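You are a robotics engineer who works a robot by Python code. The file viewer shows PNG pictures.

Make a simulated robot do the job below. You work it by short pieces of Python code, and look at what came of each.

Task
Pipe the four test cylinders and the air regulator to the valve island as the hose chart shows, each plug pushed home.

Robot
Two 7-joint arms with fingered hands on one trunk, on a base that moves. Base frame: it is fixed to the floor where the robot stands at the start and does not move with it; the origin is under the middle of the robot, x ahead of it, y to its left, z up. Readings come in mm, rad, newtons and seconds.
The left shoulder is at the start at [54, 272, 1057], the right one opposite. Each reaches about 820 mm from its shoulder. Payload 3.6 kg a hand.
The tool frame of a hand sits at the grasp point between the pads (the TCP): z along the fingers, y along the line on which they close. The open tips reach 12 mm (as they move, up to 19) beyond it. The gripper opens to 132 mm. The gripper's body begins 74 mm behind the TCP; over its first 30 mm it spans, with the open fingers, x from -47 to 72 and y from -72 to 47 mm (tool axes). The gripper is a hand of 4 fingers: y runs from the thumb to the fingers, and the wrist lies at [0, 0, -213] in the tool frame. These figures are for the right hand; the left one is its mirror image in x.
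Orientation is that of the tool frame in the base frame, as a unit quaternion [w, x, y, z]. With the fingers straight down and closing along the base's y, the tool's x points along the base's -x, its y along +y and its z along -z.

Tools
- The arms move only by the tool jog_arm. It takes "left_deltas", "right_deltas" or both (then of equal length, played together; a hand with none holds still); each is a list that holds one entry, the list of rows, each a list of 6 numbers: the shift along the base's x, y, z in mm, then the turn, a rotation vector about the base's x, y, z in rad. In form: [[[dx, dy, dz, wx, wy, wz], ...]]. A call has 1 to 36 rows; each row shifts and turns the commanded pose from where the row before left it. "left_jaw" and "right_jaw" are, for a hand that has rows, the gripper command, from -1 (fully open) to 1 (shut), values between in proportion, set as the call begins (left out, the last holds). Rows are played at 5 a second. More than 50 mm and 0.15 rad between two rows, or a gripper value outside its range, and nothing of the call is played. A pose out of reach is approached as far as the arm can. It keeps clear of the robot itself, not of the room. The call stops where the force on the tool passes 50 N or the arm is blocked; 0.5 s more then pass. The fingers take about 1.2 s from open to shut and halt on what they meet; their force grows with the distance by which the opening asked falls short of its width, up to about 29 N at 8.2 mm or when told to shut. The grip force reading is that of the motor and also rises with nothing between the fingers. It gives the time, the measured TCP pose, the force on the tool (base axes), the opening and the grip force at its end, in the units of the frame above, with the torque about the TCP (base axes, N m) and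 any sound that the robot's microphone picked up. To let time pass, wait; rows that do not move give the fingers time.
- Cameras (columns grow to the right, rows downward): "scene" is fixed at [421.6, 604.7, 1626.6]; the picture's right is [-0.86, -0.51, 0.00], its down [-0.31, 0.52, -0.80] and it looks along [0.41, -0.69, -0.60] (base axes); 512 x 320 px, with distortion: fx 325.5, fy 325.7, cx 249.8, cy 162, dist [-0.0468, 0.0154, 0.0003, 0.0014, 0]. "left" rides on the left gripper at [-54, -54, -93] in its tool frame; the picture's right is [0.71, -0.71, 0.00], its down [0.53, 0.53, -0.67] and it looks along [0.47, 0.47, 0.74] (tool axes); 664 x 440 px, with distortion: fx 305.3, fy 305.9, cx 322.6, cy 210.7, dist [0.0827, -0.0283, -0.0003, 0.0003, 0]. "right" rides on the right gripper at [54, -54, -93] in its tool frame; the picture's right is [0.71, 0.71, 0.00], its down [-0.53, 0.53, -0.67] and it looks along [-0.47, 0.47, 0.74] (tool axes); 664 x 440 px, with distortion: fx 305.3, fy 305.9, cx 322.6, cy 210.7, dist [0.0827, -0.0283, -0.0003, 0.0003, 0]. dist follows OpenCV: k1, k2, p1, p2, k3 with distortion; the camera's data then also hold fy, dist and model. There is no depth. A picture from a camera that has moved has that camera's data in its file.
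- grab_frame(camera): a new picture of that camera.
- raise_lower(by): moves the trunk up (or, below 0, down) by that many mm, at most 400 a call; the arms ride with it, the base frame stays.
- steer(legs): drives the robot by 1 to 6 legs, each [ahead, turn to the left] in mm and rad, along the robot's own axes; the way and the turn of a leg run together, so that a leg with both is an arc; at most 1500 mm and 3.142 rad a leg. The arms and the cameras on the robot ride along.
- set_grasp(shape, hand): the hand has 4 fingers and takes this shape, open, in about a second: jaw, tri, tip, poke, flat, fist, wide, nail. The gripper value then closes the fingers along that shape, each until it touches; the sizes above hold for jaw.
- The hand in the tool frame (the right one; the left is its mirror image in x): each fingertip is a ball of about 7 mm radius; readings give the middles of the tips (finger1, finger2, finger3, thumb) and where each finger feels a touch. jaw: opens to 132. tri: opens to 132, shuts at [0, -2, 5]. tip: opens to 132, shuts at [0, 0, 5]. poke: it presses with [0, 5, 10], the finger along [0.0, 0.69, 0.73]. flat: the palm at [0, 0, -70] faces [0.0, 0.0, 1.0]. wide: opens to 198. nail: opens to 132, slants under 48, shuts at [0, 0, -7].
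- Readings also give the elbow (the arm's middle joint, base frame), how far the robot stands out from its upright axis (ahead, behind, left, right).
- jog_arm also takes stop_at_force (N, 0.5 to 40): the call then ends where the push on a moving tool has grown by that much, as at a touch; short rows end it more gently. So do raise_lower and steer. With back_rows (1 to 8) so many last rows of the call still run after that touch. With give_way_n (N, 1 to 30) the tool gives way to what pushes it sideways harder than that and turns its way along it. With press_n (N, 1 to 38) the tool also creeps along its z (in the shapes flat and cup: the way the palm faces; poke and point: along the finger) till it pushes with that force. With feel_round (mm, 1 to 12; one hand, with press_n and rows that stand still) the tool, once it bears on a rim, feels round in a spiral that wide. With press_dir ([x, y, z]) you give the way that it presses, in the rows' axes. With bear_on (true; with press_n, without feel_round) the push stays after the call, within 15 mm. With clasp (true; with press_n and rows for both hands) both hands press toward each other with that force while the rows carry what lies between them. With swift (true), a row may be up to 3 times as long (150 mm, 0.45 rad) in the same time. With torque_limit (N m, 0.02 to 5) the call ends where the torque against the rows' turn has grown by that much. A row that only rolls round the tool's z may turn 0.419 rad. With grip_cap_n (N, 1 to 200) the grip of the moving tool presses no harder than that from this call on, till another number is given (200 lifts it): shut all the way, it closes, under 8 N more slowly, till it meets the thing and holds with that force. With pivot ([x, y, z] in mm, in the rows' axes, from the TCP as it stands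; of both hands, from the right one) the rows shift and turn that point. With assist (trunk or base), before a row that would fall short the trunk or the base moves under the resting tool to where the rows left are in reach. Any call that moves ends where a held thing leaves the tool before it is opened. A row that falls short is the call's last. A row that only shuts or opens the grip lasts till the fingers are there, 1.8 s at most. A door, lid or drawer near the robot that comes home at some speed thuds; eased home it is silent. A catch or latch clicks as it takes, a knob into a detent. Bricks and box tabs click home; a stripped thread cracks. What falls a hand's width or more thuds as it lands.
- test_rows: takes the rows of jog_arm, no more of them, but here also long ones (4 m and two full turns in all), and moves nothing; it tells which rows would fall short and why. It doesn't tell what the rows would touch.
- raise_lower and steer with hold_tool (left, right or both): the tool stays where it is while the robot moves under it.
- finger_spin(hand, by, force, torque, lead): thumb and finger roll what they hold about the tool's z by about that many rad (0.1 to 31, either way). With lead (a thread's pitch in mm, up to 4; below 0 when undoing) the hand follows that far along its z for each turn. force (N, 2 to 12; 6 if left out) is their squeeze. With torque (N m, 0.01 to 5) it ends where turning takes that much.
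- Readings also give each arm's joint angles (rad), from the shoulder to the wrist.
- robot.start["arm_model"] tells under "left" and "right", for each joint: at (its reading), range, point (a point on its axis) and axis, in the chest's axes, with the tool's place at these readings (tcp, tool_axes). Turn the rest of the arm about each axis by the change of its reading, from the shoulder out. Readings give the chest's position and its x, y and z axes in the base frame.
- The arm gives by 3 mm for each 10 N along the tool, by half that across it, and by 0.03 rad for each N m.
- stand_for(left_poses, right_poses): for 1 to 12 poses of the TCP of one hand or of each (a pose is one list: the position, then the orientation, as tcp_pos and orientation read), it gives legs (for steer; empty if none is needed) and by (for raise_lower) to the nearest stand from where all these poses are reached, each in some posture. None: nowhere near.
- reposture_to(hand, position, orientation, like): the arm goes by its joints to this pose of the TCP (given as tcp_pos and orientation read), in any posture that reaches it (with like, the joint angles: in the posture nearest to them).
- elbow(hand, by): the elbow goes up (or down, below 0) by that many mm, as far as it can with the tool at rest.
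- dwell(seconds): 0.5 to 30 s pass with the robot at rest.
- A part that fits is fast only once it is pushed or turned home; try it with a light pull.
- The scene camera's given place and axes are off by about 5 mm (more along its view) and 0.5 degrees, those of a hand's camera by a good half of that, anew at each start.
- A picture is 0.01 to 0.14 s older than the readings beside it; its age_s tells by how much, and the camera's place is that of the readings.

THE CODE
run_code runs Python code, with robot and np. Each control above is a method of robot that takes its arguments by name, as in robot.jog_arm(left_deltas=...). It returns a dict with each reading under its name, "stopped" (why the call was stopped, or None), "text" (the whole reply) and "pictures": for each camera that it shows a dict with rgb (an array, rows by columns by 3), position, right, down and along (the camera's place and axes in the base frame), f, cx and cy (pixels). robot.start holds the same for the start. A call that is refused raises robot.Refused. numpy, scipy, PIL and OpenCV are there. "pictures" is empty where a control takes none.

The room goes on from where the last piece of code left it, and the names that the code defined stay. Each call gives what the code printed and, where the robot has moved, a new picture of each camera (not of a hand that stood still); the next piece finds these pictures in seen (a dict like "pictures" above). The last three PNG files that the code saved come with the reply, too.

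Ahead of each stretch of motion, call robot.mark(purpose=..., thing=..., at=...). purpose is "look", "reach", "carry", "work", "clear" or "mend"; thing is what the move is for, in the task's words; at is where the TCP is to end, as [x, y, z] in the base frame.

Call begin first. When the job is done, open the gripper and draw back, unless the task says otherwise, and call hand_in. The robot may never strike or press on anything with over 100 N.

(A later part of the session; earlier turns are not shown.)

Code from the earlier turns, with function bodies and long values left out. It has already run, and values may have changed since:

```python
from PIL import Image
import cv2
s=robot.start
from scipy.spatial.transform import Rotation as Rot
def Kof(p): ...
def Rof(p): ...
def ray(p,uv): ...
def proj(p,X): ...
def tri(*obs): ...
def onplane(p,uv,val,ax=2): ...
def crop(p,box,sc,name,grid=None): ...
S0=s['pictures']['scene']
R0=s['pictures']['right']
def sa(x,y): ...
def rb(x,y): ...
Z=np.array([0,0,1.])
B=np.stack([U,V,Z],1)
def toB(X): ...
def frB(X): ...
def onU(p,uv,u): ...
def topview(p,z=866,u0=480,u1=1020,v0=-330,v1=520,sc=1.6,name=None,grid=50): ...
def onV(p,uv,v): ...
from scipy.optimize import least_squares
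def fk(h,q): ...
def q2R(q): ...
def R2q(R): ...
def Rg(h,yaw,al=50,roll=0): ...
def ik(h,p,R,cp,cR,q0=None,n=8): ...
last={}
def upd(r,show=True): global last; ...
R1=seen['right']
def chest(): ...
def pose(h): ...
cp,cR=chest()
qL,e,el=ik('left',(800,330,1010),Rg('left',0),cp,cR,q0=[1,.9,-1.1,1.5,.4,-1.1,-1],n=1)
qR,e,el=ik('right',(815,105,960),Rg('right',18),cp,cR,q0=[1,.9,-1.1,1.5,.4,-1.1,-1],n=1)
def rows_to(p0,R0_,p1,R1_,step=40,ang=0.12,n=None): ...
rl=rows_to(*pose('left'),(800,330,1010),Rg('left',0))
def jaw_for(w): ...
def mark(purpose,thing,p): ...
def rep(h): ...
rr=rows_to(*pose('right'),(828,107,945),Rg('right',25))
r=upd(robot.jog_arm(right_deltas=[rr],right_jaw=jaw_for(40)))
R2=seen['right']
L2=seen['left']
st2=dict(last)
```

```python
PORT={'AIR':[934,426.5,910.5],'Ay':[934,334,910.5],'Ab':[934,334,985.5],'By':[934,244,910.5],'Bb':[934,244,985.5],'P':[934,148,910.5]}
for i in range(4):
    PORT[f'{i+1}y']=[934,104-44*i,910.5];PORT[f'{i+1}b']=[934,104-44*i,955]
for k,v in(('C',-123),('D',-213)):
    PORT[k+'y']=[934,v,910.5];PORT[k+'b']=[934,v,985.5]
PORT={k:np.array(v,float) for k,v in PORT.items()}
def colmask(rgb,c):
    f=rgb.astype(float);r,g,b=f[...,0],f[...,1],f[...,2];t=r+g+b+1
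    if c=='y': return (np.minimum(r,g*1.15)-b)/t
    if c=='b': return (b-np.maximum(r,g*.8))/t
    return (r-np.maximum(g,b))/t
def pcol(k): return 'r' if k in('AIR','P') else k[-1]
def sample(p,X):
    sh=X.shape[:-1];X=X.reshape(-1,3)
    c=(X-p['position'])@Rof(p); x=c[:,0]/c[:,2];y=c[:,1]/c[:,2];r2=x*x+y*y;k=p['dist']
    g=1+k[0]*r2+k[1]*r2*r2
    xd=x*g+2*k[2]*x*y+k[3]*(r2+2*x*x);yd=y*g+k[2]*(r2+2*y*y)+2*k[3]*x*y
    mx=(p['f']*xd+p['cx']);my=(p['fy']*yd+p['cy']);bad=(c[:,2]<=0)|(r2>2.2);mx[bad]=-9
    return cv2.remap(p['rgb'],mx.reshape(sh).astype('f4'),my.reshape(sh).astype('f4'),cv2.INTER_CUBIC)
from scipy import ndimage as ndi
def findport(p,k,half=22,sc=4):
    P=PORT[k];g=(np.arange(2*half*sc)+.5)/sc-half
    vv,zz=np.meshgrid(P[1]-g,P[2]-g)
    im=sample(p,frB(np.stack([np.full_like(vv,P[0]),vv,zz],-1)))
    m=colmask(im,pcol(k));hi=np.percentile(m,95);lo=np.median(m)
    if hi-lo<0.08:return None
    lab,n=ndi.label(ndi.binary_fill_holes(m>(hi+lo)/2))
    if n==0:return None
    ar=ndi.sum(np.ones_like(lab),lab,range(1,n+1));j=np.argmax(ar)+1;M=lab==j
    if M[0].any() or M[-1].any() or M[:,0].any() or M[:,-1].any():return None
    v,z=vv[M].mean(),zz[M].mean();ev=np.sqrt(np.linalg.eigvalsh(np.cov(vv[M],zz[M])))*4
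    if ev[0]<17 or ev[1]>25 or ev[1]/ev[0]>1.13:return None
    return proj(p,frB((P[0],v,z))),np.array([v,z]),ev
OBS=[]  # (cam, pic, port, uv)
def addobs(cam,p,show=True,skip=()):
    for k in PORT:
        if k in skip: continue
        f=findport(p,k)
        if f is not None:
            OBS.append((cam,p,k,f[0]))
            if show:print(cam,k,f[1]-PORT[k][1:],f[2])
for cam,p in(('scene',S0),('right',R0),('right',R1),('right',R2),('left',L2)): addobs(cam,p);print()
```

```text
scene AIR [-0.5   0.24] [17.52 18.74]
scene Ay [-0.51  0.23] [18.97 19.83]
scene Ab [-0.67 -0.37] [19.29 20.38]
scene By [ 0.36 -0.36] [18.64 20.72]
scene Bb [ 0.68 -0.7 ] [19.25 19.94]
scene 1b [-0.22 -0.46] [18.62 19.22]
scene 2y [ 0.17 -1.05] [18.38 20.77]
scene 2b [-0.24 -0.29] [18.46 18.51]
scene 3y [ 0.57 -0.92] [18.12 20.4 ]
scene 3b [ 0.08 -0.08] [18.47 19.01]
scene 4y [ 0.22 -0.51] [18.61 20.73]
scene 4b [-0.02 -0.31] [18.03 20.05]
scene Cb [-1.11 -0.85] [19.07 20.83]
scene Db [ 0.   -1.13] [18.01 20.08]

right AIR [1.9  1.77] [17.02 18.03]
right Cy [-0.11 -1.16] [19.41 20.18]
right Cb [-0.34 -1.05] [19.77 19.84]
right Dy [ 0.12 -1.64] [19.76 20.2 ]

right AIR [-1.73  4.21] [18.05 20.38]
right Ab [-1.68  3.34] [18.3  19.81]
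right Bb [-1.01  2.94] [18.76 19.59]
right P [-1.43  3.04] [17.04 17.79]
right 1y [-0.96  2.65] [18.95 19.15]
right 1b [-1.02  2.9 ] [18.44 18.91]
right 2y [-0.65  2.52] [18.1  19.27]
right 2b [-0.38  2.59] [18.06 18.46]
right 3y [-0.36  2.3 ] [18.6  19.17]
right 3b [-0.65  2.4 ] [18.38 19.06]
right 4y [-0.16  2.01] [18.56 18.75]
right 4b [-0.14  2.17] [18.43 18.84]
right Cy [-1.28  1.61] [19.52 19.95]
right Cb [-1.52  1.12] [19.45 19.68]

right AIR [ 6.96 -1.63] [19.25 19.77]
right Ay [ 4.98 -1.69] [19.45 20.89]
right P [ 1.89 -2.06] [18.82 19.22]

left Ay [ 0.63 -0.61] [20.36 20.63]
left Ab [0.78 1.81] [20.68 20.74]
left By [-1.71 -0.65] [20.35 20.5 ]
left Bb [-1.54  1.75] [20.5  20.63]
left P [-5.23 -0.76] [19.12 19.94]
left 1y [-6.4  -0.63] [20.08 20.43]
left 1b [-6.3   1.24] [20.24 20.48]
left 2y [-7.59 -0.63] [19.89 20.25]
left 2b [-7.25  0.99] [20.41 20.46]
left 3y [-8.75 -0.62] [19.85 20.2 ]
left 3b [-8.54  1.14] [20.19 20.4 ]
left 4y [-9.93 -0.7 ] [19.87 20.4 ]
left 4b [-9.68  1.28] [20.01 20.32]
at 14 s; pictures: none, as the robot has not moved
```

```python
CAL={c:np.zeros(6) for c in('scene','left','right')}
def adj(p,c):
    R=Rof(p);u,_,vt=np.linalg.svd(R);R=u@vt
    q=dict(p);R2_=R@Rot.from_rotvec(c[:3]).as_matrix();q['position']=np.array(p['position'],float)+R@c[3:]
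    q['right'],q['down'],q['along']=R2_[:,0],R2_[:,1],R2_[:,2];return q
def cal(cam,p): return adj(p,CAL[cam])
def pj(p,X):
    c=(np.array(X,float)-p['position'])@Rof(p); x=c[...,0]/c[...,2];y=c[...,1]/c[...,2];r2=x*x+y*y;k=p['dist']
    g=1+k[0]*r2+k[1]*r2*r2
    return np.stack([p['f']*(x*g+2*k[2]*x*y+k[3]*(r2+2*x*x))+p['cx'],p['fy']*(y*g+k[2]*(r2+2*y*y)+2*k[3]*x*y)+p['cy']],-1)
KEYS=list(PORT)
def portsfrom(x):
    u0,sl,zl,zi,zc,v1,pit=x[:7];vs=dict(zip(['AIR','A','B','C','D'],x[7:12]));out={}
    for k in KEYS:
        if k=='AIR':v=vs[k]
        elif k=='P':v=v1+pit
        elif k[0] in 'ABCD':v=vs[k[0]]
        else:v=v1-pit*(int(k[0])-1)
        z=zl if pcol(k)!='b' else (zc if k[0] in 'ABCD' else zi)
        out[k]=np.array([u0+sl*(v-100),v,z])
    return out
XP=np.array([934,0,910.5,955,985.5,104,44,426.5,334,244,-123,-213.])
PTS=[] # extra tie points: list of lists of (cam,pic,uv)
KNOWN=[] # (cam,pic,X base,uv,sigma)
def BA(show=True):
    global XP
    pics=[];
    def pid(p):
        for i,q in enumerate(pics):
            if q[1] is p:return i
    for cam,p,*_ in OBS+[o for t in PTS for o in t]+KNOWN:
        if pid(p) is None:pics.append((cam,p))
    X0=[tri(*[(cal(c,p),uv) for c,p,uv in t])[0] for t in PTS]
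    cams=['scene','left','right'];n0=12+18;n1=n0+6*len(pics)
    oi=[pid(o[1]) for o in OBS]
    def f(x):
        P=portsfrom(x[:12]);C={c:x[12+6*i:18+6*i] for i,c in enumerate(cams)};res=[]
        pp_=[adj(p,C[c]+x[n0+6*i:n0+6*i+6]) for i,(c,p) in enumerate(pics)]
        for i,(c,p,k,uv) in zip(oi,OBS): res.append((pj(pp_[i],frB(P[k]))-uv)/0.2)
        for j,t in enumerate(PTS):
            for c,p,uv in t: res.append((pj(pp_[pid(p)],x[n1+3*j:n1+3*j+3])-uv)/0.5)
        for c,p,X,uv,sg in KNOWN: res.append((pj(pp_[pid(p)],X)-uv)/sg)
        for c in cams: res.append(C[c]/(np.r_[[.006]*3,4,4,7] if c=='scene' else np.r_[[.004]*3,2,2,3]))
        for i,(c,p) in enumerate(pics): res.append(x[n0+6*i:n0+6*i+6]/(np.r_[[1e-5]*3,[.01]*3] if c=='scene' else np.r_[[.001]*3,[.4]*3]))
        return np.concatenate(res)
    x0=np.r_[XP,np.concatenate([CAL[c] for c in cams]),np.zeros(6*len(pics)),np.ravel(X0)]
    r=least_squares(f,x0,loss='soft_l1',x_scale='jac')
    XP=r.x[:12];PORT.update(portsfrom(XP))
    for i,c in enumerate(cams):CAL[c]=r.x[12+6*i:18+6*i]
    sd=np.sqrt(np.diag(np.linalg.inv(r.jac.T@r.jac)))
    if show:
        print('XP',XP,'slope',XP[1]*1000);print('sd',sd[:12])
        for i,c in enumerate(cams):print(c,np.degrees(CAL[c][:3]),CAL[c][3:],'sd',np.degrees(sd[12+6*i:15+6*i]),sd[15+6*i:18+6*i])
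        print('rms px',np.sqrt(np.mean(r.fun[:2*len(OBS)]**2))*.2,'max',np.abs(r.fun[:2*len(OBS)]).max()*.2)
        print(r.x[n0:n1].reshape(-1,6)*[1e3,1e3,1e3,1,1,1])
    return r
OBS.append(('right',R2,'1b',np.array([130+125/3-.5,46/3-.5])))
OBS.append(('right',R2,'1y',np.array([130+388/3-.5,19/3-.5])))
r_=BA()
```

```text
XP [ 933.52   -0.    910.38  955.5   985.76  102.99   44.    426.85  334.07  244.07 -125.9  -215.93] slope -1.7313006421771397
sd [0.91 0.   1.63 1.61 1.59 1.64 0.1  1.83 1.72 1.67 1.7  1.75]
scene [ 0.04  0.02 -0.15] [ 0.87 -0.08 -5.98] sd [0.16 0.17 0.14] [3.25 3.17 2.66]
left [0.08 0.14 0.03] [-0.08 -1.45  5.84] sd [0.13 0.14 0.12] [1.26 1.92 1.19]
right [ 0.34  0.01 -0.11] [ 0.06  1.15 -3.59] sd [0.09 0.07 0.12] [0.97 1.06 2.04]
rms px 0.07238109363658711 max 0.2761343179330993
[[ 0.    0.   -0.    0.   -0.   -0.  ]
 [-0.23 -0.43 -0.02 -0.08  0.02 -0.1 ]
 [ 0.18  0.25  0.06  0.08 -0.03  0.08]
 [ 0.26  0.17 -0.16  0.    0.05 -0.03]
 [ 0.08  0.13  0.03 -0.   -0.05  0.05]]
at 14 s; pictures: none, as the robot has not moved
```

```python
from PIL import ImageDraw
def tips(h,st=None):
    st=st or last
    return np.array(st[h+'_tcp_pos'])+np.array(st[h+'_fingertips'])@q2R(st[h+'_orientation']).T
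def sph(p,X,r):
    d=X-p['position'];D=np.linalg.norm(d);d=d/D;e1=np.cross(d,[0.1,0.2,1]);e1/=np.linalg.norm(e1);e2=np.cross(d,e1)
    t=np.linspace(0,2*np.pi,40);rr=r*D/np.sqrt(D*D-r*r)
    return pj(p,X+rr*(np.outer(np.cos(t),e1)+np.outer(np.sin(t),e2)))
def overlay(p,box,sc,lines,name=None,gamma=1.0):
    rgb=(255*(p['rgb']/255.)**gamma).astype('u1')
    im=Image.fromarray(rgb).crop(box);im=im.resize((im.width*sc,im.height*sc),Image.BICUBIC);d=ImageDraw.Draw(im)
    for uv,col in lines:
        q=(np.atleast_2d(uv)-box[:2]+.5)*sc
        if len(q)==1: x,y=q[0];d.line([(x-4,y),(x+4,y)],fill=col);d.line([(x,y-4),(x,y+4)],fill=col)
        else:d.line([tuple(a) for a in q],fill=col)
    if name:im.save(name)
    return im
p=cal('right',R2);overlay(p,(230,110,430,270),6,[(sph(p,X,7),'red') for X in tips('right',st2)],'a.png',.7)
p=cal('left',L2);overlay(p,(180,250,470,370),5,[(sph(p,X,7),'red') for X in np.r_[tips('right',st2),tips('left',st2)]],'b.png',.7)
p=cal('right',R0);overlay(p,(80,0,580,300),3,[(sph(p,X,7),'red') for X in tips('right',s)],'c.png',.7)
```

```text
at 14 s; pictures: a.png, b.png, c.png
```

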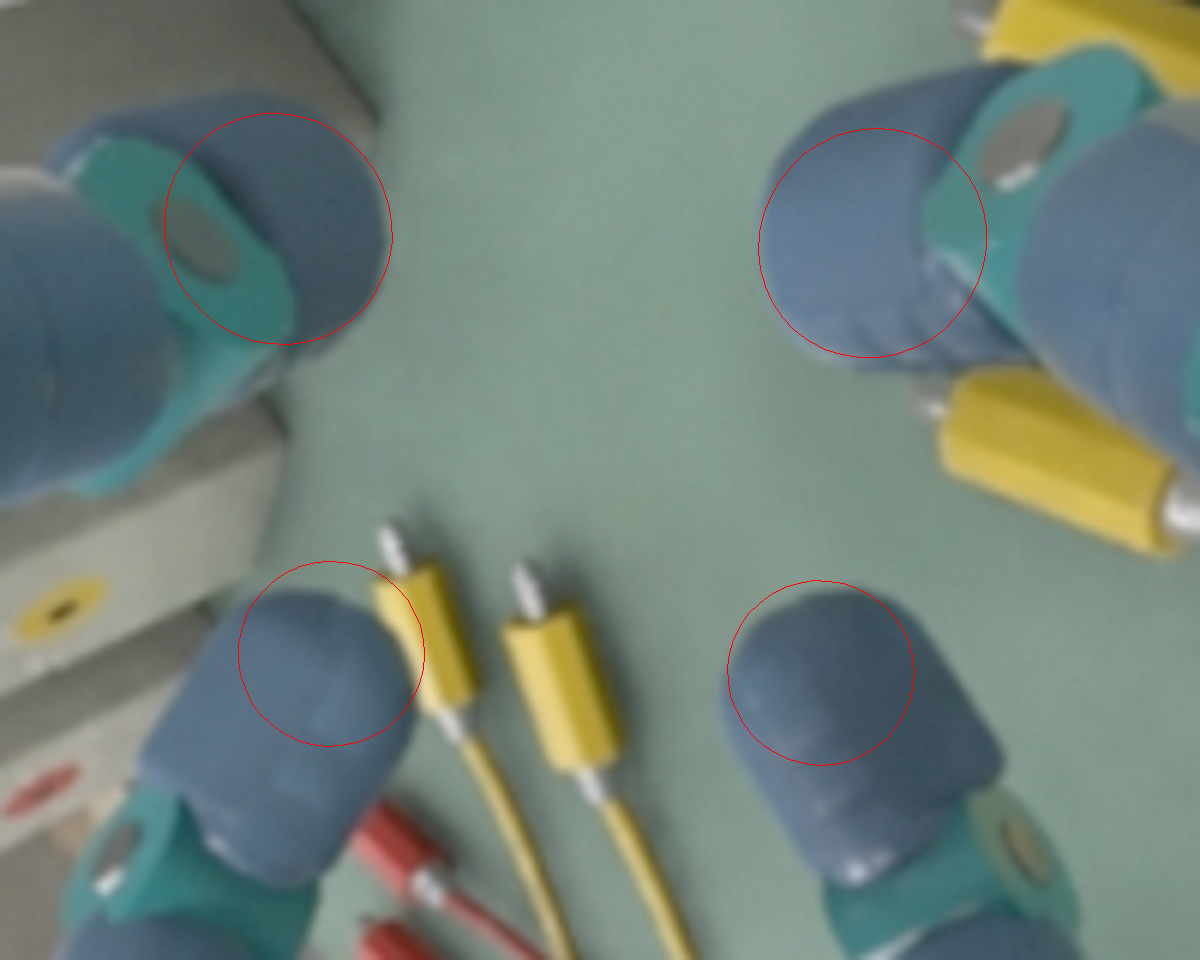

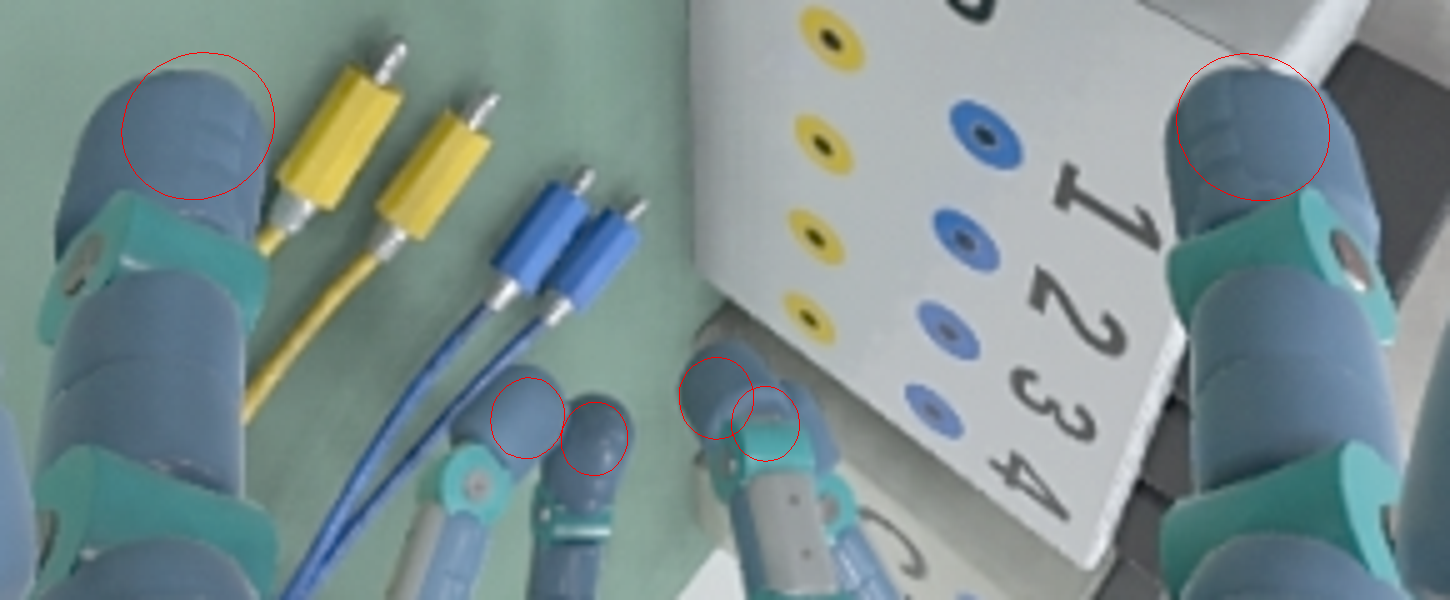

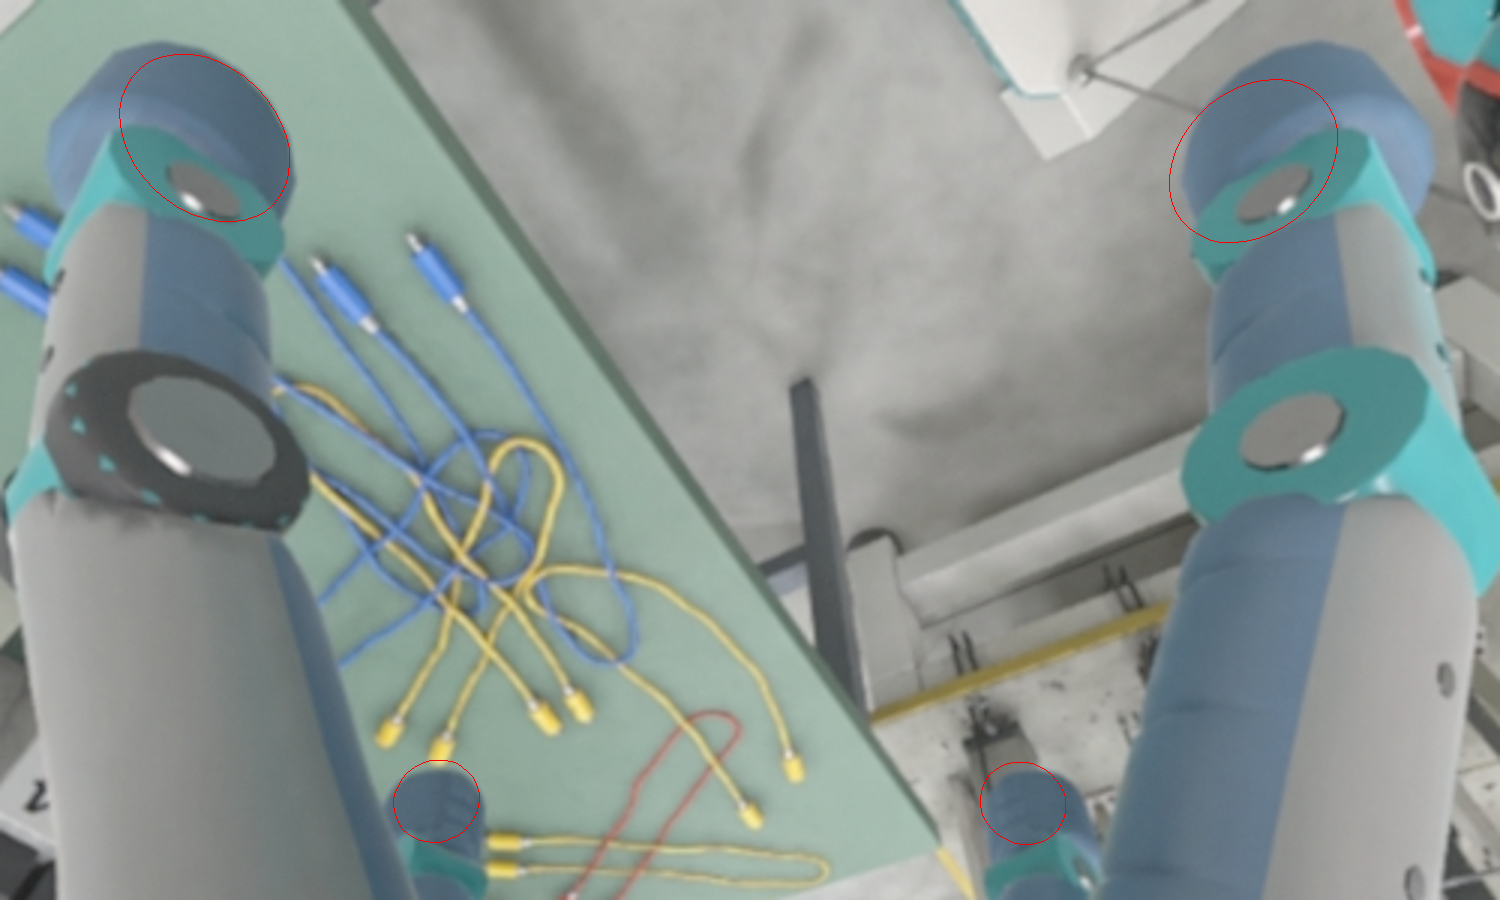

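```python
def toolray(p,uv,h,st):
    o,d=ray(p,uv);R=q2R(st[h+'_orientation']);return (o-st[h+'_tcp_pos'])@R,d@R
pl=cal('left',L2);pr=cal('right',R2)
def zz(box,sc,x,y): return np.array([box[0]+x/sc-.5,box[1]+y/sc-.5])
for nm,uv,off in(('distal',(333,822),8),('middle',(262,1040),9)):
    o,d=toolray(pl,zz((220,210),6,*uv),'right',st2);t=(np.sign(o[0])*off-o[0])/d[0];print(nm,o+t*d,o)
for nm,uv,off in(('f1 distal',(812,400),-8),('f1 middle',(978,483),-9)):
    o,d=toolray(pr,zz((130,0),3,*uv),'right',st2);t=(off-o[1])/d[1];print(nm,o+t*d)
# plug features by stereo
print('Y3a tip',toB(tri((pl,zz((220,210),6,356,354)),(pr,zz((130,0),3,778,332)))[0]),tri((pl,zz((220,210),6,356,354)),(pr,zz((130,0),3,778,332)))[1])
print('Y3a ferrule end',toB(tri((pl,zz((220,210),6,219,549)),(pr,zz((130,0),3,980,400)))[0]))
print('Y3b tip',toB(tri((pl,zz((220,210),6,244,289)),(pr,zz((130,0),3,755,528)))[0]))
for nm,uv in(('isl corner',(527,263)),): print(nm,onU(pr,zz((130,0),3,*uv),933.5))
print(onU(pl,zz((210,0),4,428,326),933.3),onU(pl,zz((210,0),4,428,484),933.3),onU(pl,zz((210,0),4,428,668),933.3))
a=topview(pl,z=872,u0=790,u1=920,v0=0,v1=180,sc=7,grid=10);b=topview(pr,z=872,u0=790,u1=920,v0=0,v1=180,sc=7,grid=10);a.save('a.png');b.save('b.png')
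topview(pl,z=872,u0=820,u1=930,v0=230,v1=400,sc=7,grid=10,name='c.png')
```

```text
distal [-8.   39.38 -7.52] [-291.25  151.09  -39.88]
middle [ -9.    49.05 -34.64] [-291.25  151.09  -39.88]
f1 distal [ 39.14  -8.   -11.12]
f1 middle [ 48.38  -9.   -38.  ]
Y3a tip [859.04 119.01 867.9 ] [0.5341122197897147, 0.5341122197897028]
Y3a ferrule end [821.4   98.48 867.93]
Y3b tip [837.79 158.17 867.98]
isl corner [933.5  168.48 861.61]
[933.3  307.45 864.33] [933.3  271.13 863.84] [933.3  218.66 863.14]
at 14 s; pictures: a.png, b.png, c.png
```

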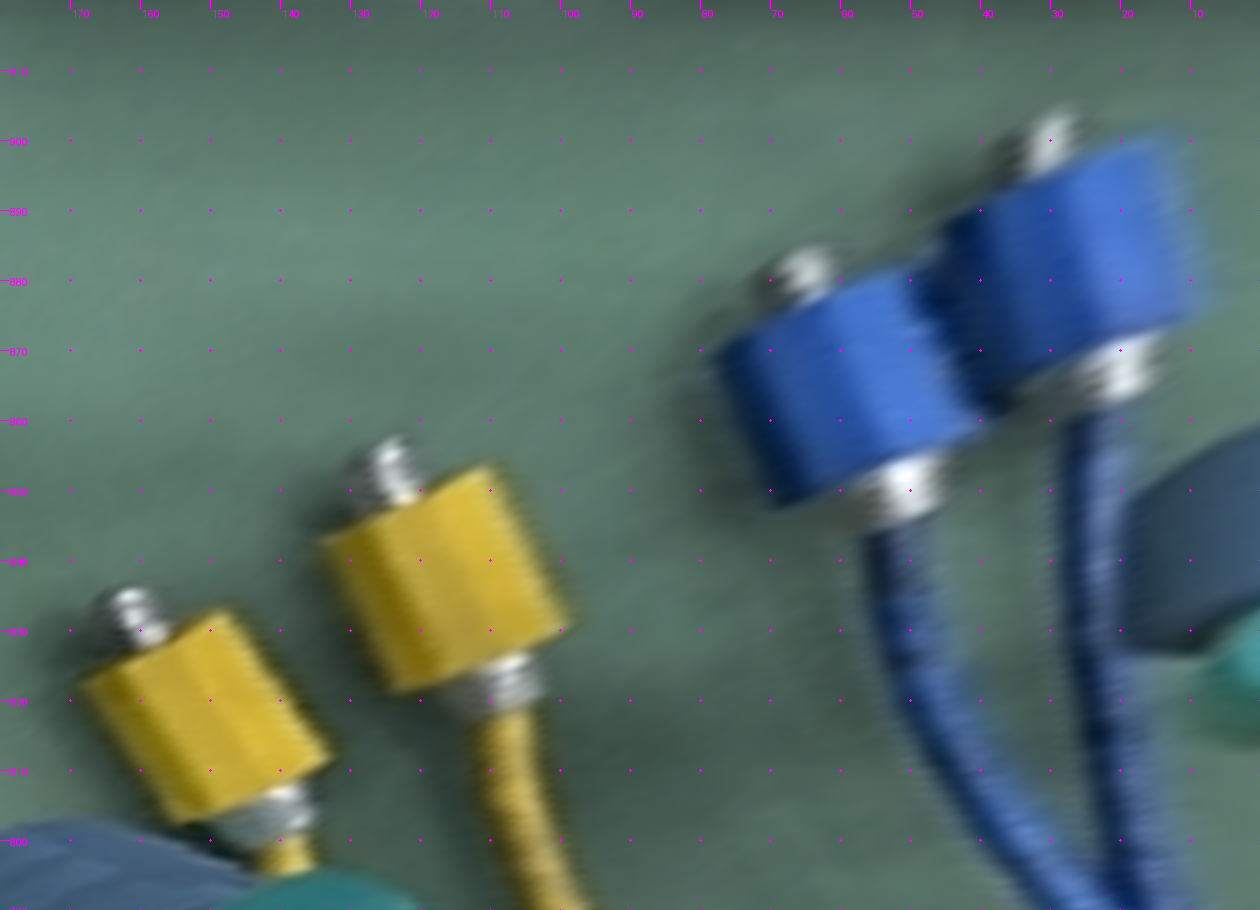

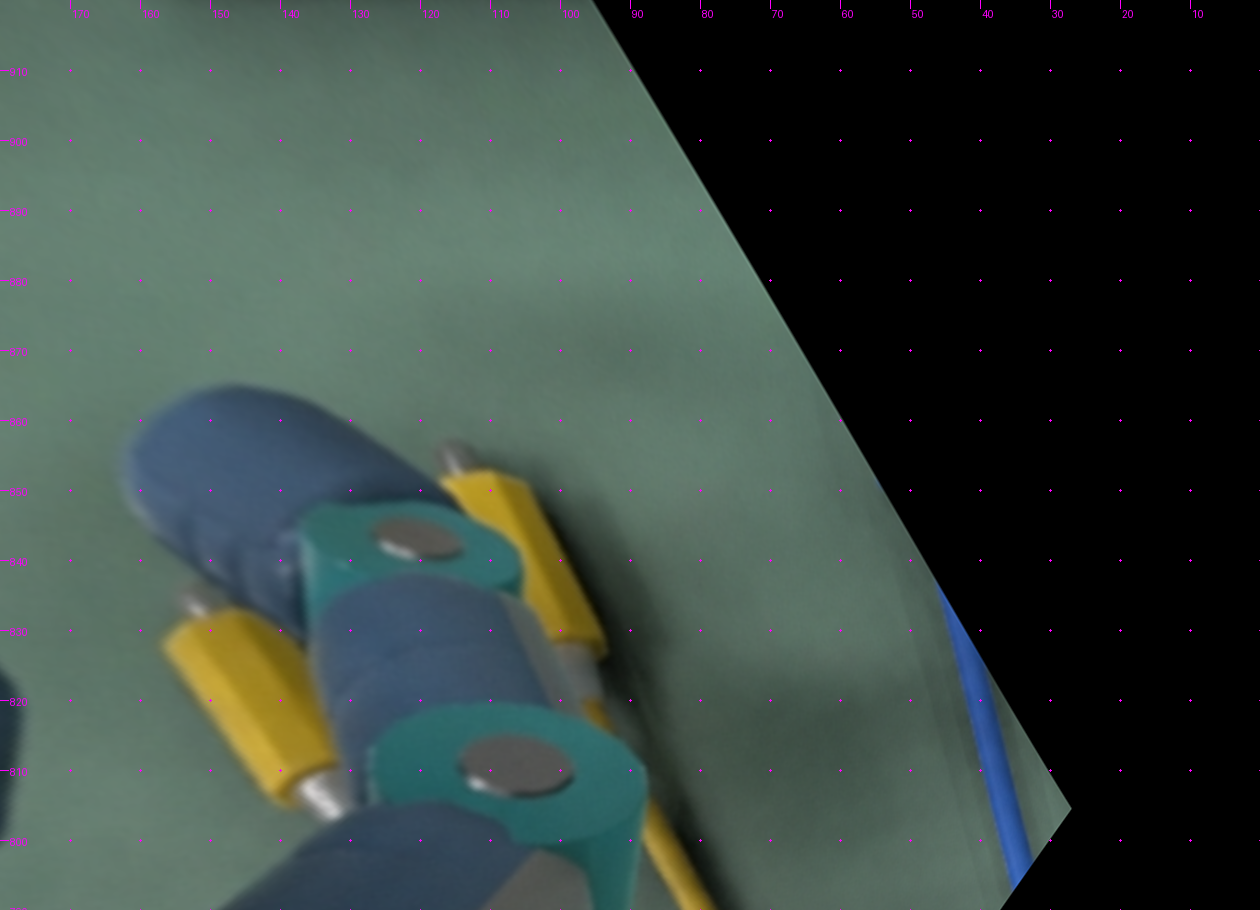

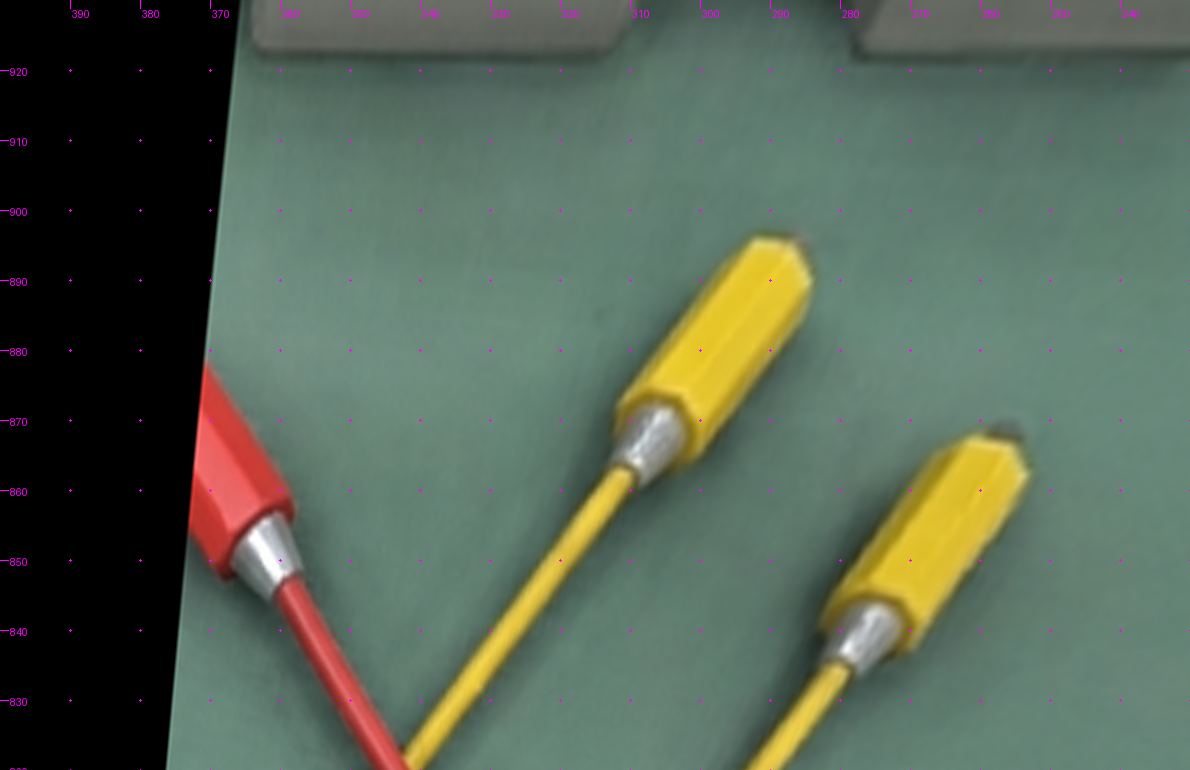

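```python
from scipy.spatial import ConvexHull
PW,PL,PIN,FER=12.0,24.0,10.0,8.0
def axes(yaw,pitch=0):
    y=np.radians(yaw);p=np.radians(pitch)
    F=np.array([np.cos(y)*np.cos(p),np.sin(y)*np.cos(p),np.sin(p)]);L=np.array([-np.sin(y),np.cos(y),0]);return F,L,np.cross(F,L)
def ringpts(c,F,L,N,x,r,n=8,ph=np.pi/8):
    t=np.arange(n)*2*np.pi/n+ph;return c+x*F+r*(np.outer(np.cos(t),L)+np.outer(np.sin(t),N))
def bodyverts(x,W=None,Lb=None):
    W=W or PW;Lb=Lb or PL
    F,L,N=axes(x[3],x[4]);r=W/2/np.cos(np.pi/8);c=np.array(x[:3])
    return frB(np.r_[ringpts(c,F,L,N,Lb/2,r),ringpts(c,F,L,N,-Lb/2,r)])
def hull(uv): h=ConvexHull(uv).vertices;return uv[np.r_[h,h[0]]]
def pluglines(p,x,col='red'):
    F,L,N=axes(x[3],x[4]);c=np.array(x[:3])
    pin=frB(np.r_[ringpts(c,F,L,N,PL/2,2,12),ringpts(c,F,L,N,PL/2+PIN,2,12)]);fe=frB(np.r_[ringpts(c,F,L,N,-PL/2,4.2,12),ringpts(c,F,L,N,-PL/2-FER,2.8,12)])
    return [(hull(pj(p,bodyverts(x))),col),(hull(pj(p,pin)),col),(hull(pj(p,fe)),col)]
def plugmask(rgb,c):
    f=cv2.GaussianBlur(rgb.astype('f4'),(0,0),.5);r,g,b=f[...,0],f[...,1],f[...,2];t=r+g+b+20
    if c=='y': return np.clip((r-b)/t/0.33,-.2,1.2)
    if c=='b': return np.clip(((b-g)/t-0.04)/0.22,-.2,1.2)
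    return np.clip((r-g)/t/0.36,-.2,1.2)
def fitplug(pics,c,x0,free=(0,1,3),prior=None,size=False,ranges=(8,5,3,2.5,2.5),ex=None):
    x=np.r_[np.array(x0,float),PW,PL];xi=x.copy();free=list(free)+([5,6] if size else [])
    ms=[plugmask(p['rgb'],c) for p in pics]
    for Rg_ in ranges:
        meas=[]
        for ip,(p,m) in enumerate(zip(pics,ms)):
            uv=pj(p,bodyverts(x,x[5],x[6]));h=ConvexHull(uv).vertices;cen=uv.mean(0)
            for i,j in zip(h,np.roll(h,-1)):
                e=uv[j]-uv[i];ln=np.linalg.norm(e);n=np.array([e[1],-e[0]])/ln
                if n@(uv[i]-cen)<0:n=-n
                k=max(1,int(ln/2))
                for w in (np.arange(k)+.5)/k:
                    q=uv[i]+w*e;t=np.arange(-Rg_-2,Rg_+2.01,.25);P=q+np.outer(t,n)
                    if P.min()<1 or P[:,0].max()>m.shape[1]-2 or P[:,1].max()>m.shape[0]-2:continue
                    pr_=ndi.map_coordinates(m,[P[:,1],P[:,0]],order=1)
                    cs=np.where((pr_[8:-9]>=.5)&(pr_[9:-8]<.5))[0]+8
                    if len(cs)==0:continue
                    a=cs[np.argmin(np.abs(t[cs]))]
                    hi,lo=pr_[a-7],pr_[a+8]
                    if hi-lo<.45:continue
                    lev=(hi+lo)/2;seg=pr_[a-7:a+9];b=np.where((seg[:-1]>=lev)&(seg[1:]<lev))[0]
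                    if len(b)==0:continue
                    b=b[0];tt=t[a-7+b]+.25*(seg[b]-lev)/(seg[b]-seg[b+1])
                    meas.append((ip,i,j,w,n,q+tt*n))
        if len(meas)<5:return x[:5],0,9
        def f(y):
            xx=x.copy();xx[free]=y;Vv=bodyverts(xx,xx[5],xx[6]);uvs=[pj(p,Vv) for p in pics]
            r=[n@(uvs[ip][i]*(1-w)+uvs[ip][j]*w-q) for ip,i,j,w,n,q in meas]
            sg=np.array(prior if prior is not None else [15,15,3,15,8]);return np.r_[r,((xx[:5]-xi[:5])/sg)]
        r=least_squares(f,x[free],loss='cauchy',f_scale=max(.6,Rg_/4));x[free]=r.x
    res=np.abs(r.fun[:len(meas)])
    if size:print('W,L',x[5:])
    return x[:5],int((res<1).sum()),float(np.median(res))
def showplug(pics,xs,name,half=45,sc=6,extra=None,gamma=.8):
    ims=[]
    for x in xs:
      for p in pics:
        c=pj(p,frB(x[:3]));D=np.linalg.norm(frB(x[:3])-p['position']);hf=int(np.clip(half*p['f']/D,14,110));s_=max(2,int(round(270/hf)))
        box=(int(c[0])-hf,int(c[1])-hf,int(c[0])+hf,int(c[1])+hf)
        ims.append(overlay(p,box,s_,pluglines(p,x)+(extra(p) if extra else []),gamma=gamma).resize((540,540)))
    nc=min(len(ims),3 if len(pics)!=2 else 2);nr=(len(ims)+nc-1)//nc;im=Image.new('RGB',(540*nc,540*nr))
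    for i,a in enumerate(ims):im.paste(a,(540*(i%nc),540*(i//nc)))
    im.save(name)
xa=fitplug([pl,pr],'y',[840,108.5,868,28,0],free=(0,1,2,3),size=True);print(xa)
xb=fitplug([pl,pr],'y',[819,146,868,32,0],free=(0,1,2,3),size=True);print(xb)
xc=fitplug([pl,pr],'y',[886,292,868,-36,0],free=(0,1,2,3),size=True);print(xc)
xd=fitplug([pl,pr],'y',[859,260,868,-39,0],free=(0,1,2,3),size=True);print(xd)
showplug([pl,pr],[xa[0],xb[0]],'a.png',half=32);showplug([pl,pr],[xc[0],xd[0]],'b.png',half=32)
```

```text
W,L [13.02 25.02]
(array([839.62, 109.24, 867.01,  28.02,   0.  ]), 66, 0.2242000798613063)
W,L [12.96 24.53]
(array([819.53, 144.85, 867.68,  35.93,   0.  ]), 70, 0.3298132534599495)
W,L [13.68 23.9 ]
(array([881.74, 296.15, 868.17, -37.75,   0.  ]), 52, 0.1478819976648347)
W,L [13.39 24.66]
(array([853.81, 265.4 , 867.67, -35.65,   0.  ]), 62, 0.18629497309421783)
at 14 s; pictures: a.png, b.png
```

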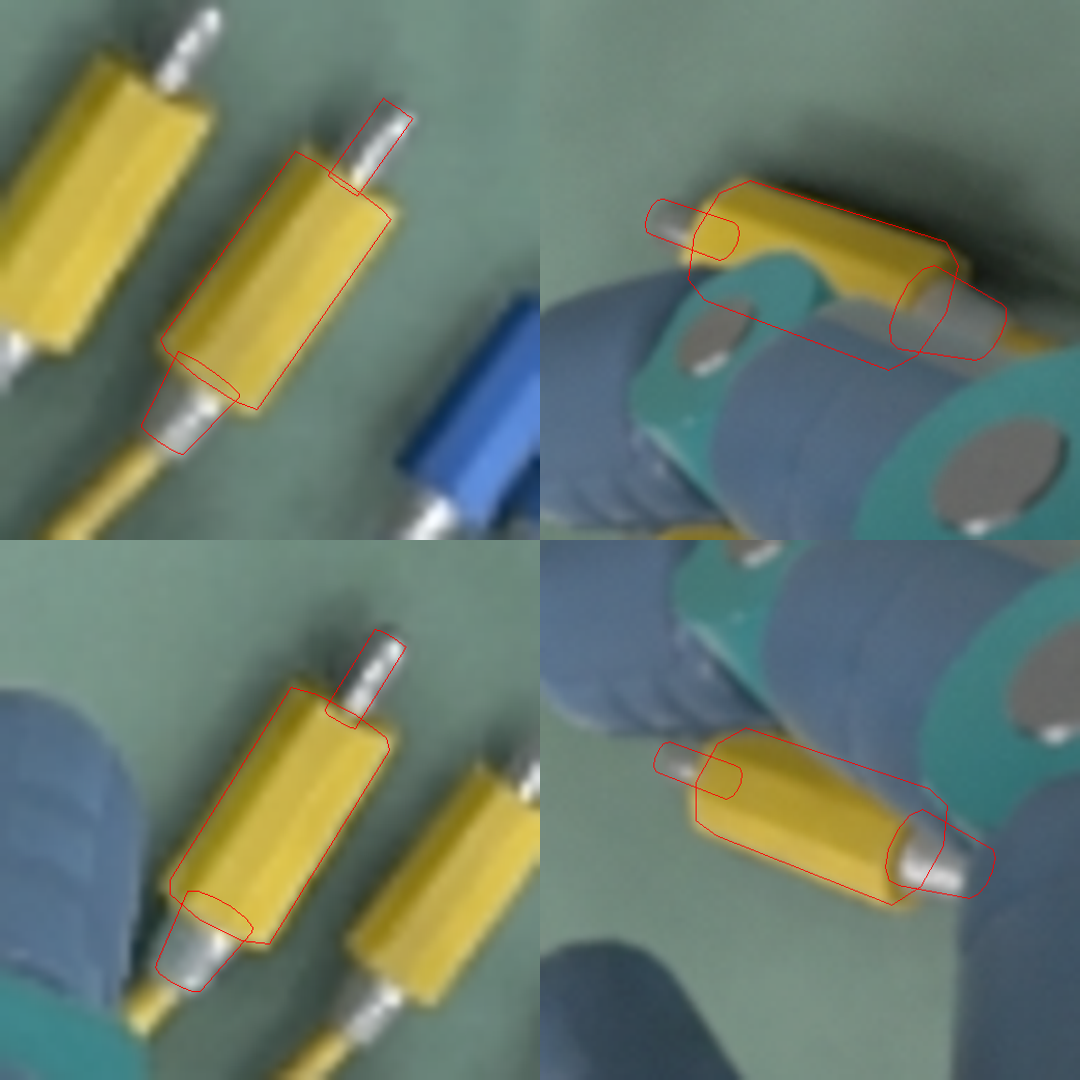

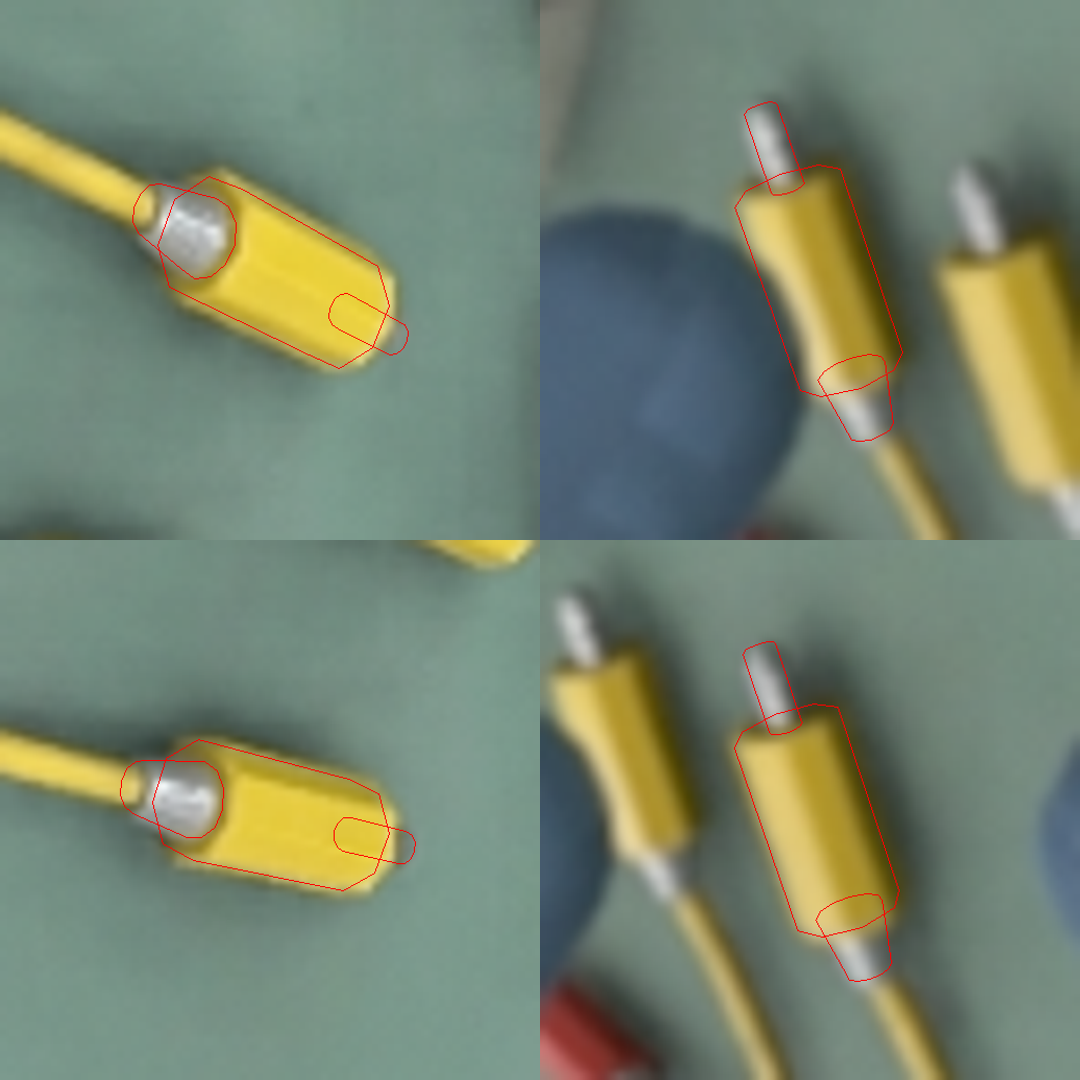

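```python
NS=6
def bodyverts(x,W=None,Lb=None):
    W=W or PW;Lb=Lb or PL
    F,L,N=axes(x[3],x[4]);r=W/2/np.cos(np.pi/NS);c=np.array(x[:3]);ph=PH
    return frB(np.r_[ringpts(c,F,L,N,Lb/2,r,NS,ph),ringpts(c,F,L,N,-Lb/2,r,NS,ph)])
PH=0
xs=[]
for x in(xa,xb,xc,xd):
    f=fitplug([pl,pr],'y',x[0],free=(0,1,2,3),size=True);print(f);xs.append(f[0])
showplug([pl,pr],xs[1:3],'a.png',half=32)
overlay(L2,(215,0,305,140),9,[],'b.png',.8)
```

```text
W,L [12.01 21.24]
(array([841.78, 109.65, 866.76,  29.3 ,   0.  ]), 51, 0.26566386972431644)
W,L [12.22 20.35]
(array([821.42, 146.41, 867.82,  34.48,   0.  ]), 60, 0.2752317885633776)
W,L [12.36 25.2 ]
(array([881.81, 296.17, 867.94, -37.03,   0.  ]), 53, 0.1214377201628981)
W,L [12.54 25.16]
(array([853.65, 265.47, 867.75, -36.39,   0.  ]), 65, 0.17065508247407934)
at 14 s; pictures: a.png, b.png
```

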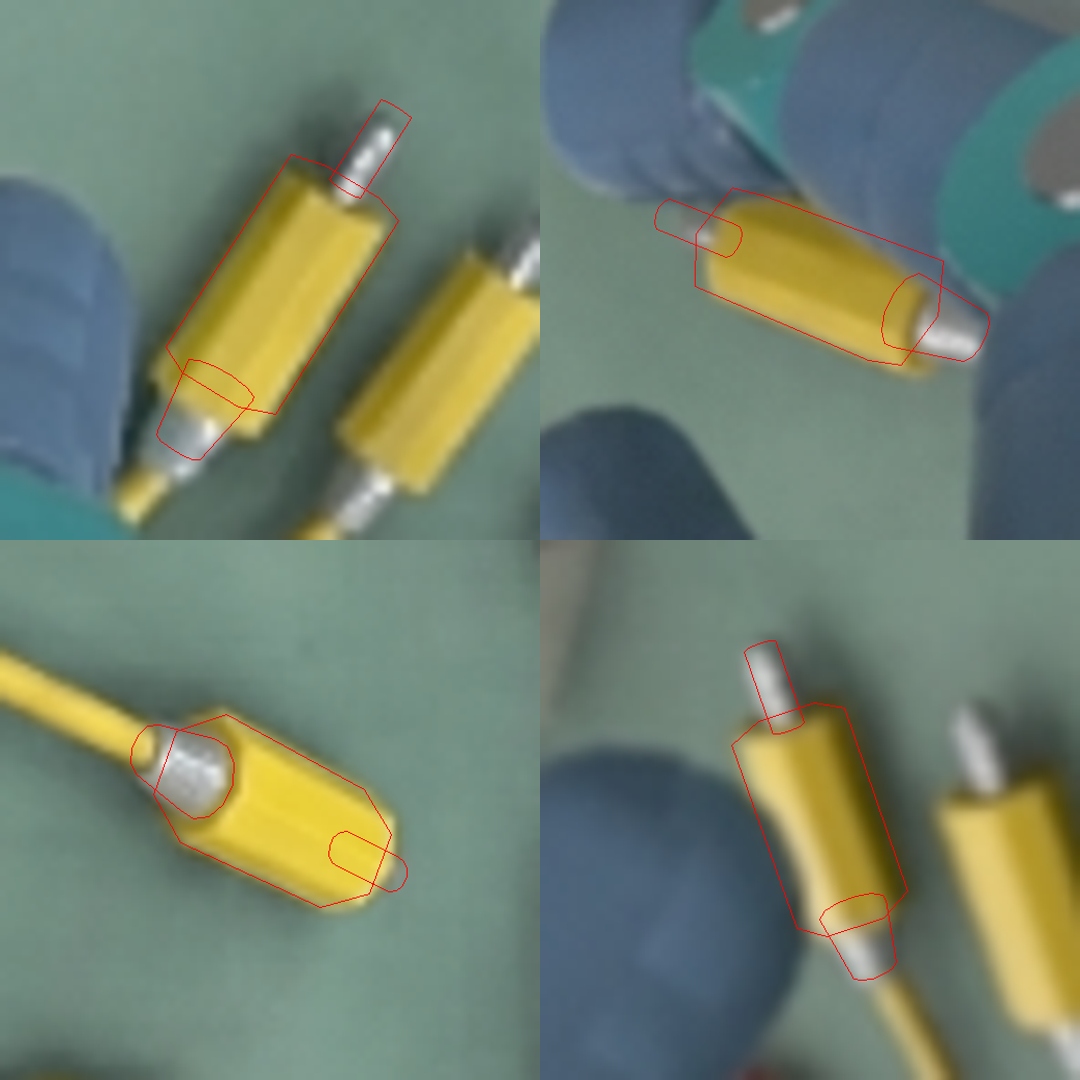

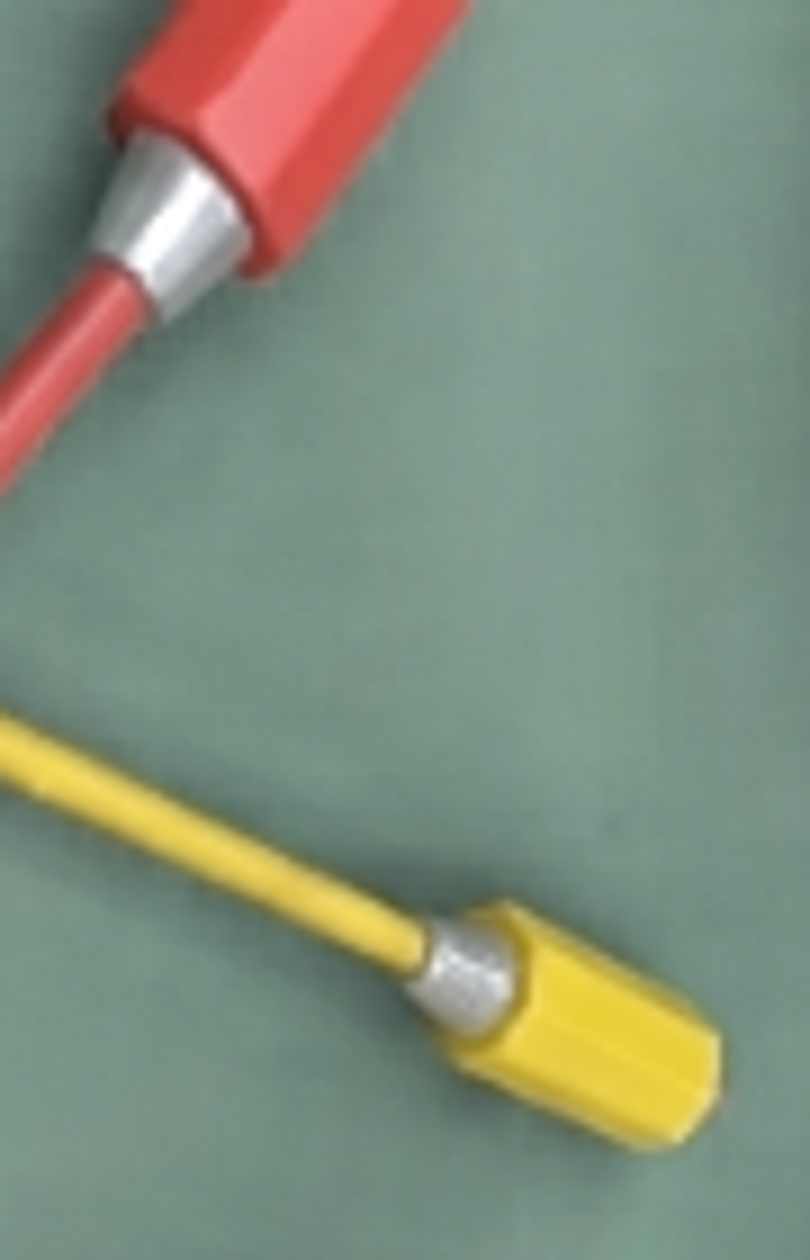

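```python
NS=8;PH=np.pi/8;PW=12.6;PL=24.5;AL=52;ZP=867.6
def fitplug(pics,c,x0,free=(0,1,3),prior=None,size=False,ranges=(8,5,3,2.5,2.5),occ=None):
    x=np.r_[np.array(x0,float),PW,PL];xi=x.copy();free=list(free)+([5,6] if size else [])
    ms=[plugmask(p['rgb'],c) for p in pics]
    for Rg_ in ranges:
        meas=[]
        for ip,(p,m) in enumerate(zip(pics,ms)):
            uv=pj(p,bodyverts(x,x[5],x[6]));h=ConvexHull(uv).vertices;cen=uv.mean(0)
            ex=[l[0].astype('f4') for l in pluglines(p,x)[1:]]
            Fv=frB(axes(x[3],x[4])[0]);dv=frB(x[:3])-p['position'];cs_=Fv@dv/np.linalg.norm(dv)
            ex=[ex[1]] if cs_>.1 else ([ex[0]] if cs_<-.1 else [])
            if occ: ex+=[o.astype('f4') for o in occ(p)]
            for i,j in zip(h,np.roll(h,-1)):
                e=uv[j]-uv[i];ln=np.linalg.norm(e);n=np.array([e[1],-e[0]])/ln
                if n@(uv[i]-cen)<0:n=-n
                k=max(1,int(ln/1.5))
                for w in (np.arange(k)+.5)/k:
                    q=uv[i]+w*e;t=np.arange(-Rg_-2,Rg_+2.01,.25);P=q+np.outer(t,n)
                    if any(cv2.pointPolygonTest(o,(float(q[0]),float(q[1])),True)>-1 for o in ex):continue
                    if P.min()<1 or P[:,0].max()>m.shape[1]-2 or P[:,1].max()>m.shape[0]-2:continue
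                    pr_=ndi.map_coordinates(m,[P[:,1],P[:,0]],order=1)
                    cs=np.where((pr_[8:-9]>=.5)&(pr_[9:-8]<.5))[0]+8
                    if len(cs)==0:continue
                    a=cs[np.argmin(np.abs(t[cs]))]
                    hi,lo=pr_[a-7],pr_[a+8]
                    if hi-lo<.4:continue
                    lev=(hi+lo)/2;seg=pr_[a-7:a+9];b=np.where((seg[:-1]>=lev)&(seg[1:]<lev))[0]
                    if len(b)==0:continue
                    b=b[0];tt=t[a-7+b]+.25*(seg[b]-lev)/(seg[b]-seg[b+1])
                    meas.append((ip,i,j,w,n,q+tt*n))
        if len(meas)<5:return x[:5],0,9
        def f(y):
            xx=x.copy();xx[free]=y;Vv=bodyverts(xx,xx[5],xx[6]);uvs=[pj(p,Vv) for p in pics]
            r=[n@(uvs[ip][i]*(1-w)+uvs[ip][j]*w-q) for ip,i,j,w,n,q in meas]
            sg=np.array(prior if prior is not None else [15,15,3,15,8]);return np.r_[r,((xx[:5]-xi[:5])/sg)]
        r=least_squares(f,x[free],loss='cauchy',f_scale=max(.6,Rg_/4));x[free]=r.x
    res=np.abs(r.fun[:len(meas)])
    if size:print('W,L',x[5:])
    return x[:5],int((res<1).sum()),round(float(np.median(res)),2)
X1=fitplug([pl,pr],'y',xa[0],free=(0,1,2,3));print(X1);X1=X1[0]
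BACK=8.0
def grasp_tcp(x,al=None,back=None):
    al=np.radians(al or AL);F,L,N=axes(x[3]);G=np.array([x[0],x[1],ZP+1.5])-(BACK if back is None else back)*F
    z=np.sin(al)*F-np.cos(al)*Z;a=np.cos(al)*F+np.sin(al)*Z
    return G+13.3*a-5*z
def jog(h,rows,jaw=None,**kw):
    a={h+'_deltas':[[list(map(float,r)) for r in rows]]}
    if jaw is not None:a[h+'_jaw']=jaw
    r=upd(robot.jog_arm(**a,**kw));rep(h)
    for l in r['text'].split('\n'):
        if any(w in l for w in('touch','sound','click','felt','went','short','thud','heard')):print('  ',l)
    return r
g=grasp_tcp(X1);print(g)
tg=g+[0,0,10]
mark('reach','yellow hose plug',g)
r=jog('right',rows_to(*pose('right'),tg,Rg('right',X1[3],AL),step=20),jaw=jaw_for(31))
print(tg,pose('right')[0]-tg,np.degrees(Rot.from_matrix(pose('right')[1]@Rg('right',X1[3],AL).T).as_rotvec()))
print(toB(tips('right')))
```

```text
(array([839.82, 109.09, 866.96,  28.23,   0.  ]), 85, 0.29)
[836.52 107.31 882.66]
t 16.3 stopped None
right tcp [838.13 107.53 894.5 ] F [0.12 0.34 0.9 ] w 30.7 ff 0.0 q [ 1.72  0.28 -2.1   1.5   0.36 -0.68 -0.26]
[836.52 107.31 892.66] [1.62 0.21 1.84] [0.07 0.03 0.02]
[[839.85  91.3  878.3 ]
 [825.89 118.55 879.76]
 [842.75 127.01 904.06]
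 [858.04 100.15 903.52]]
at 16 s; pictures: scene, right
```

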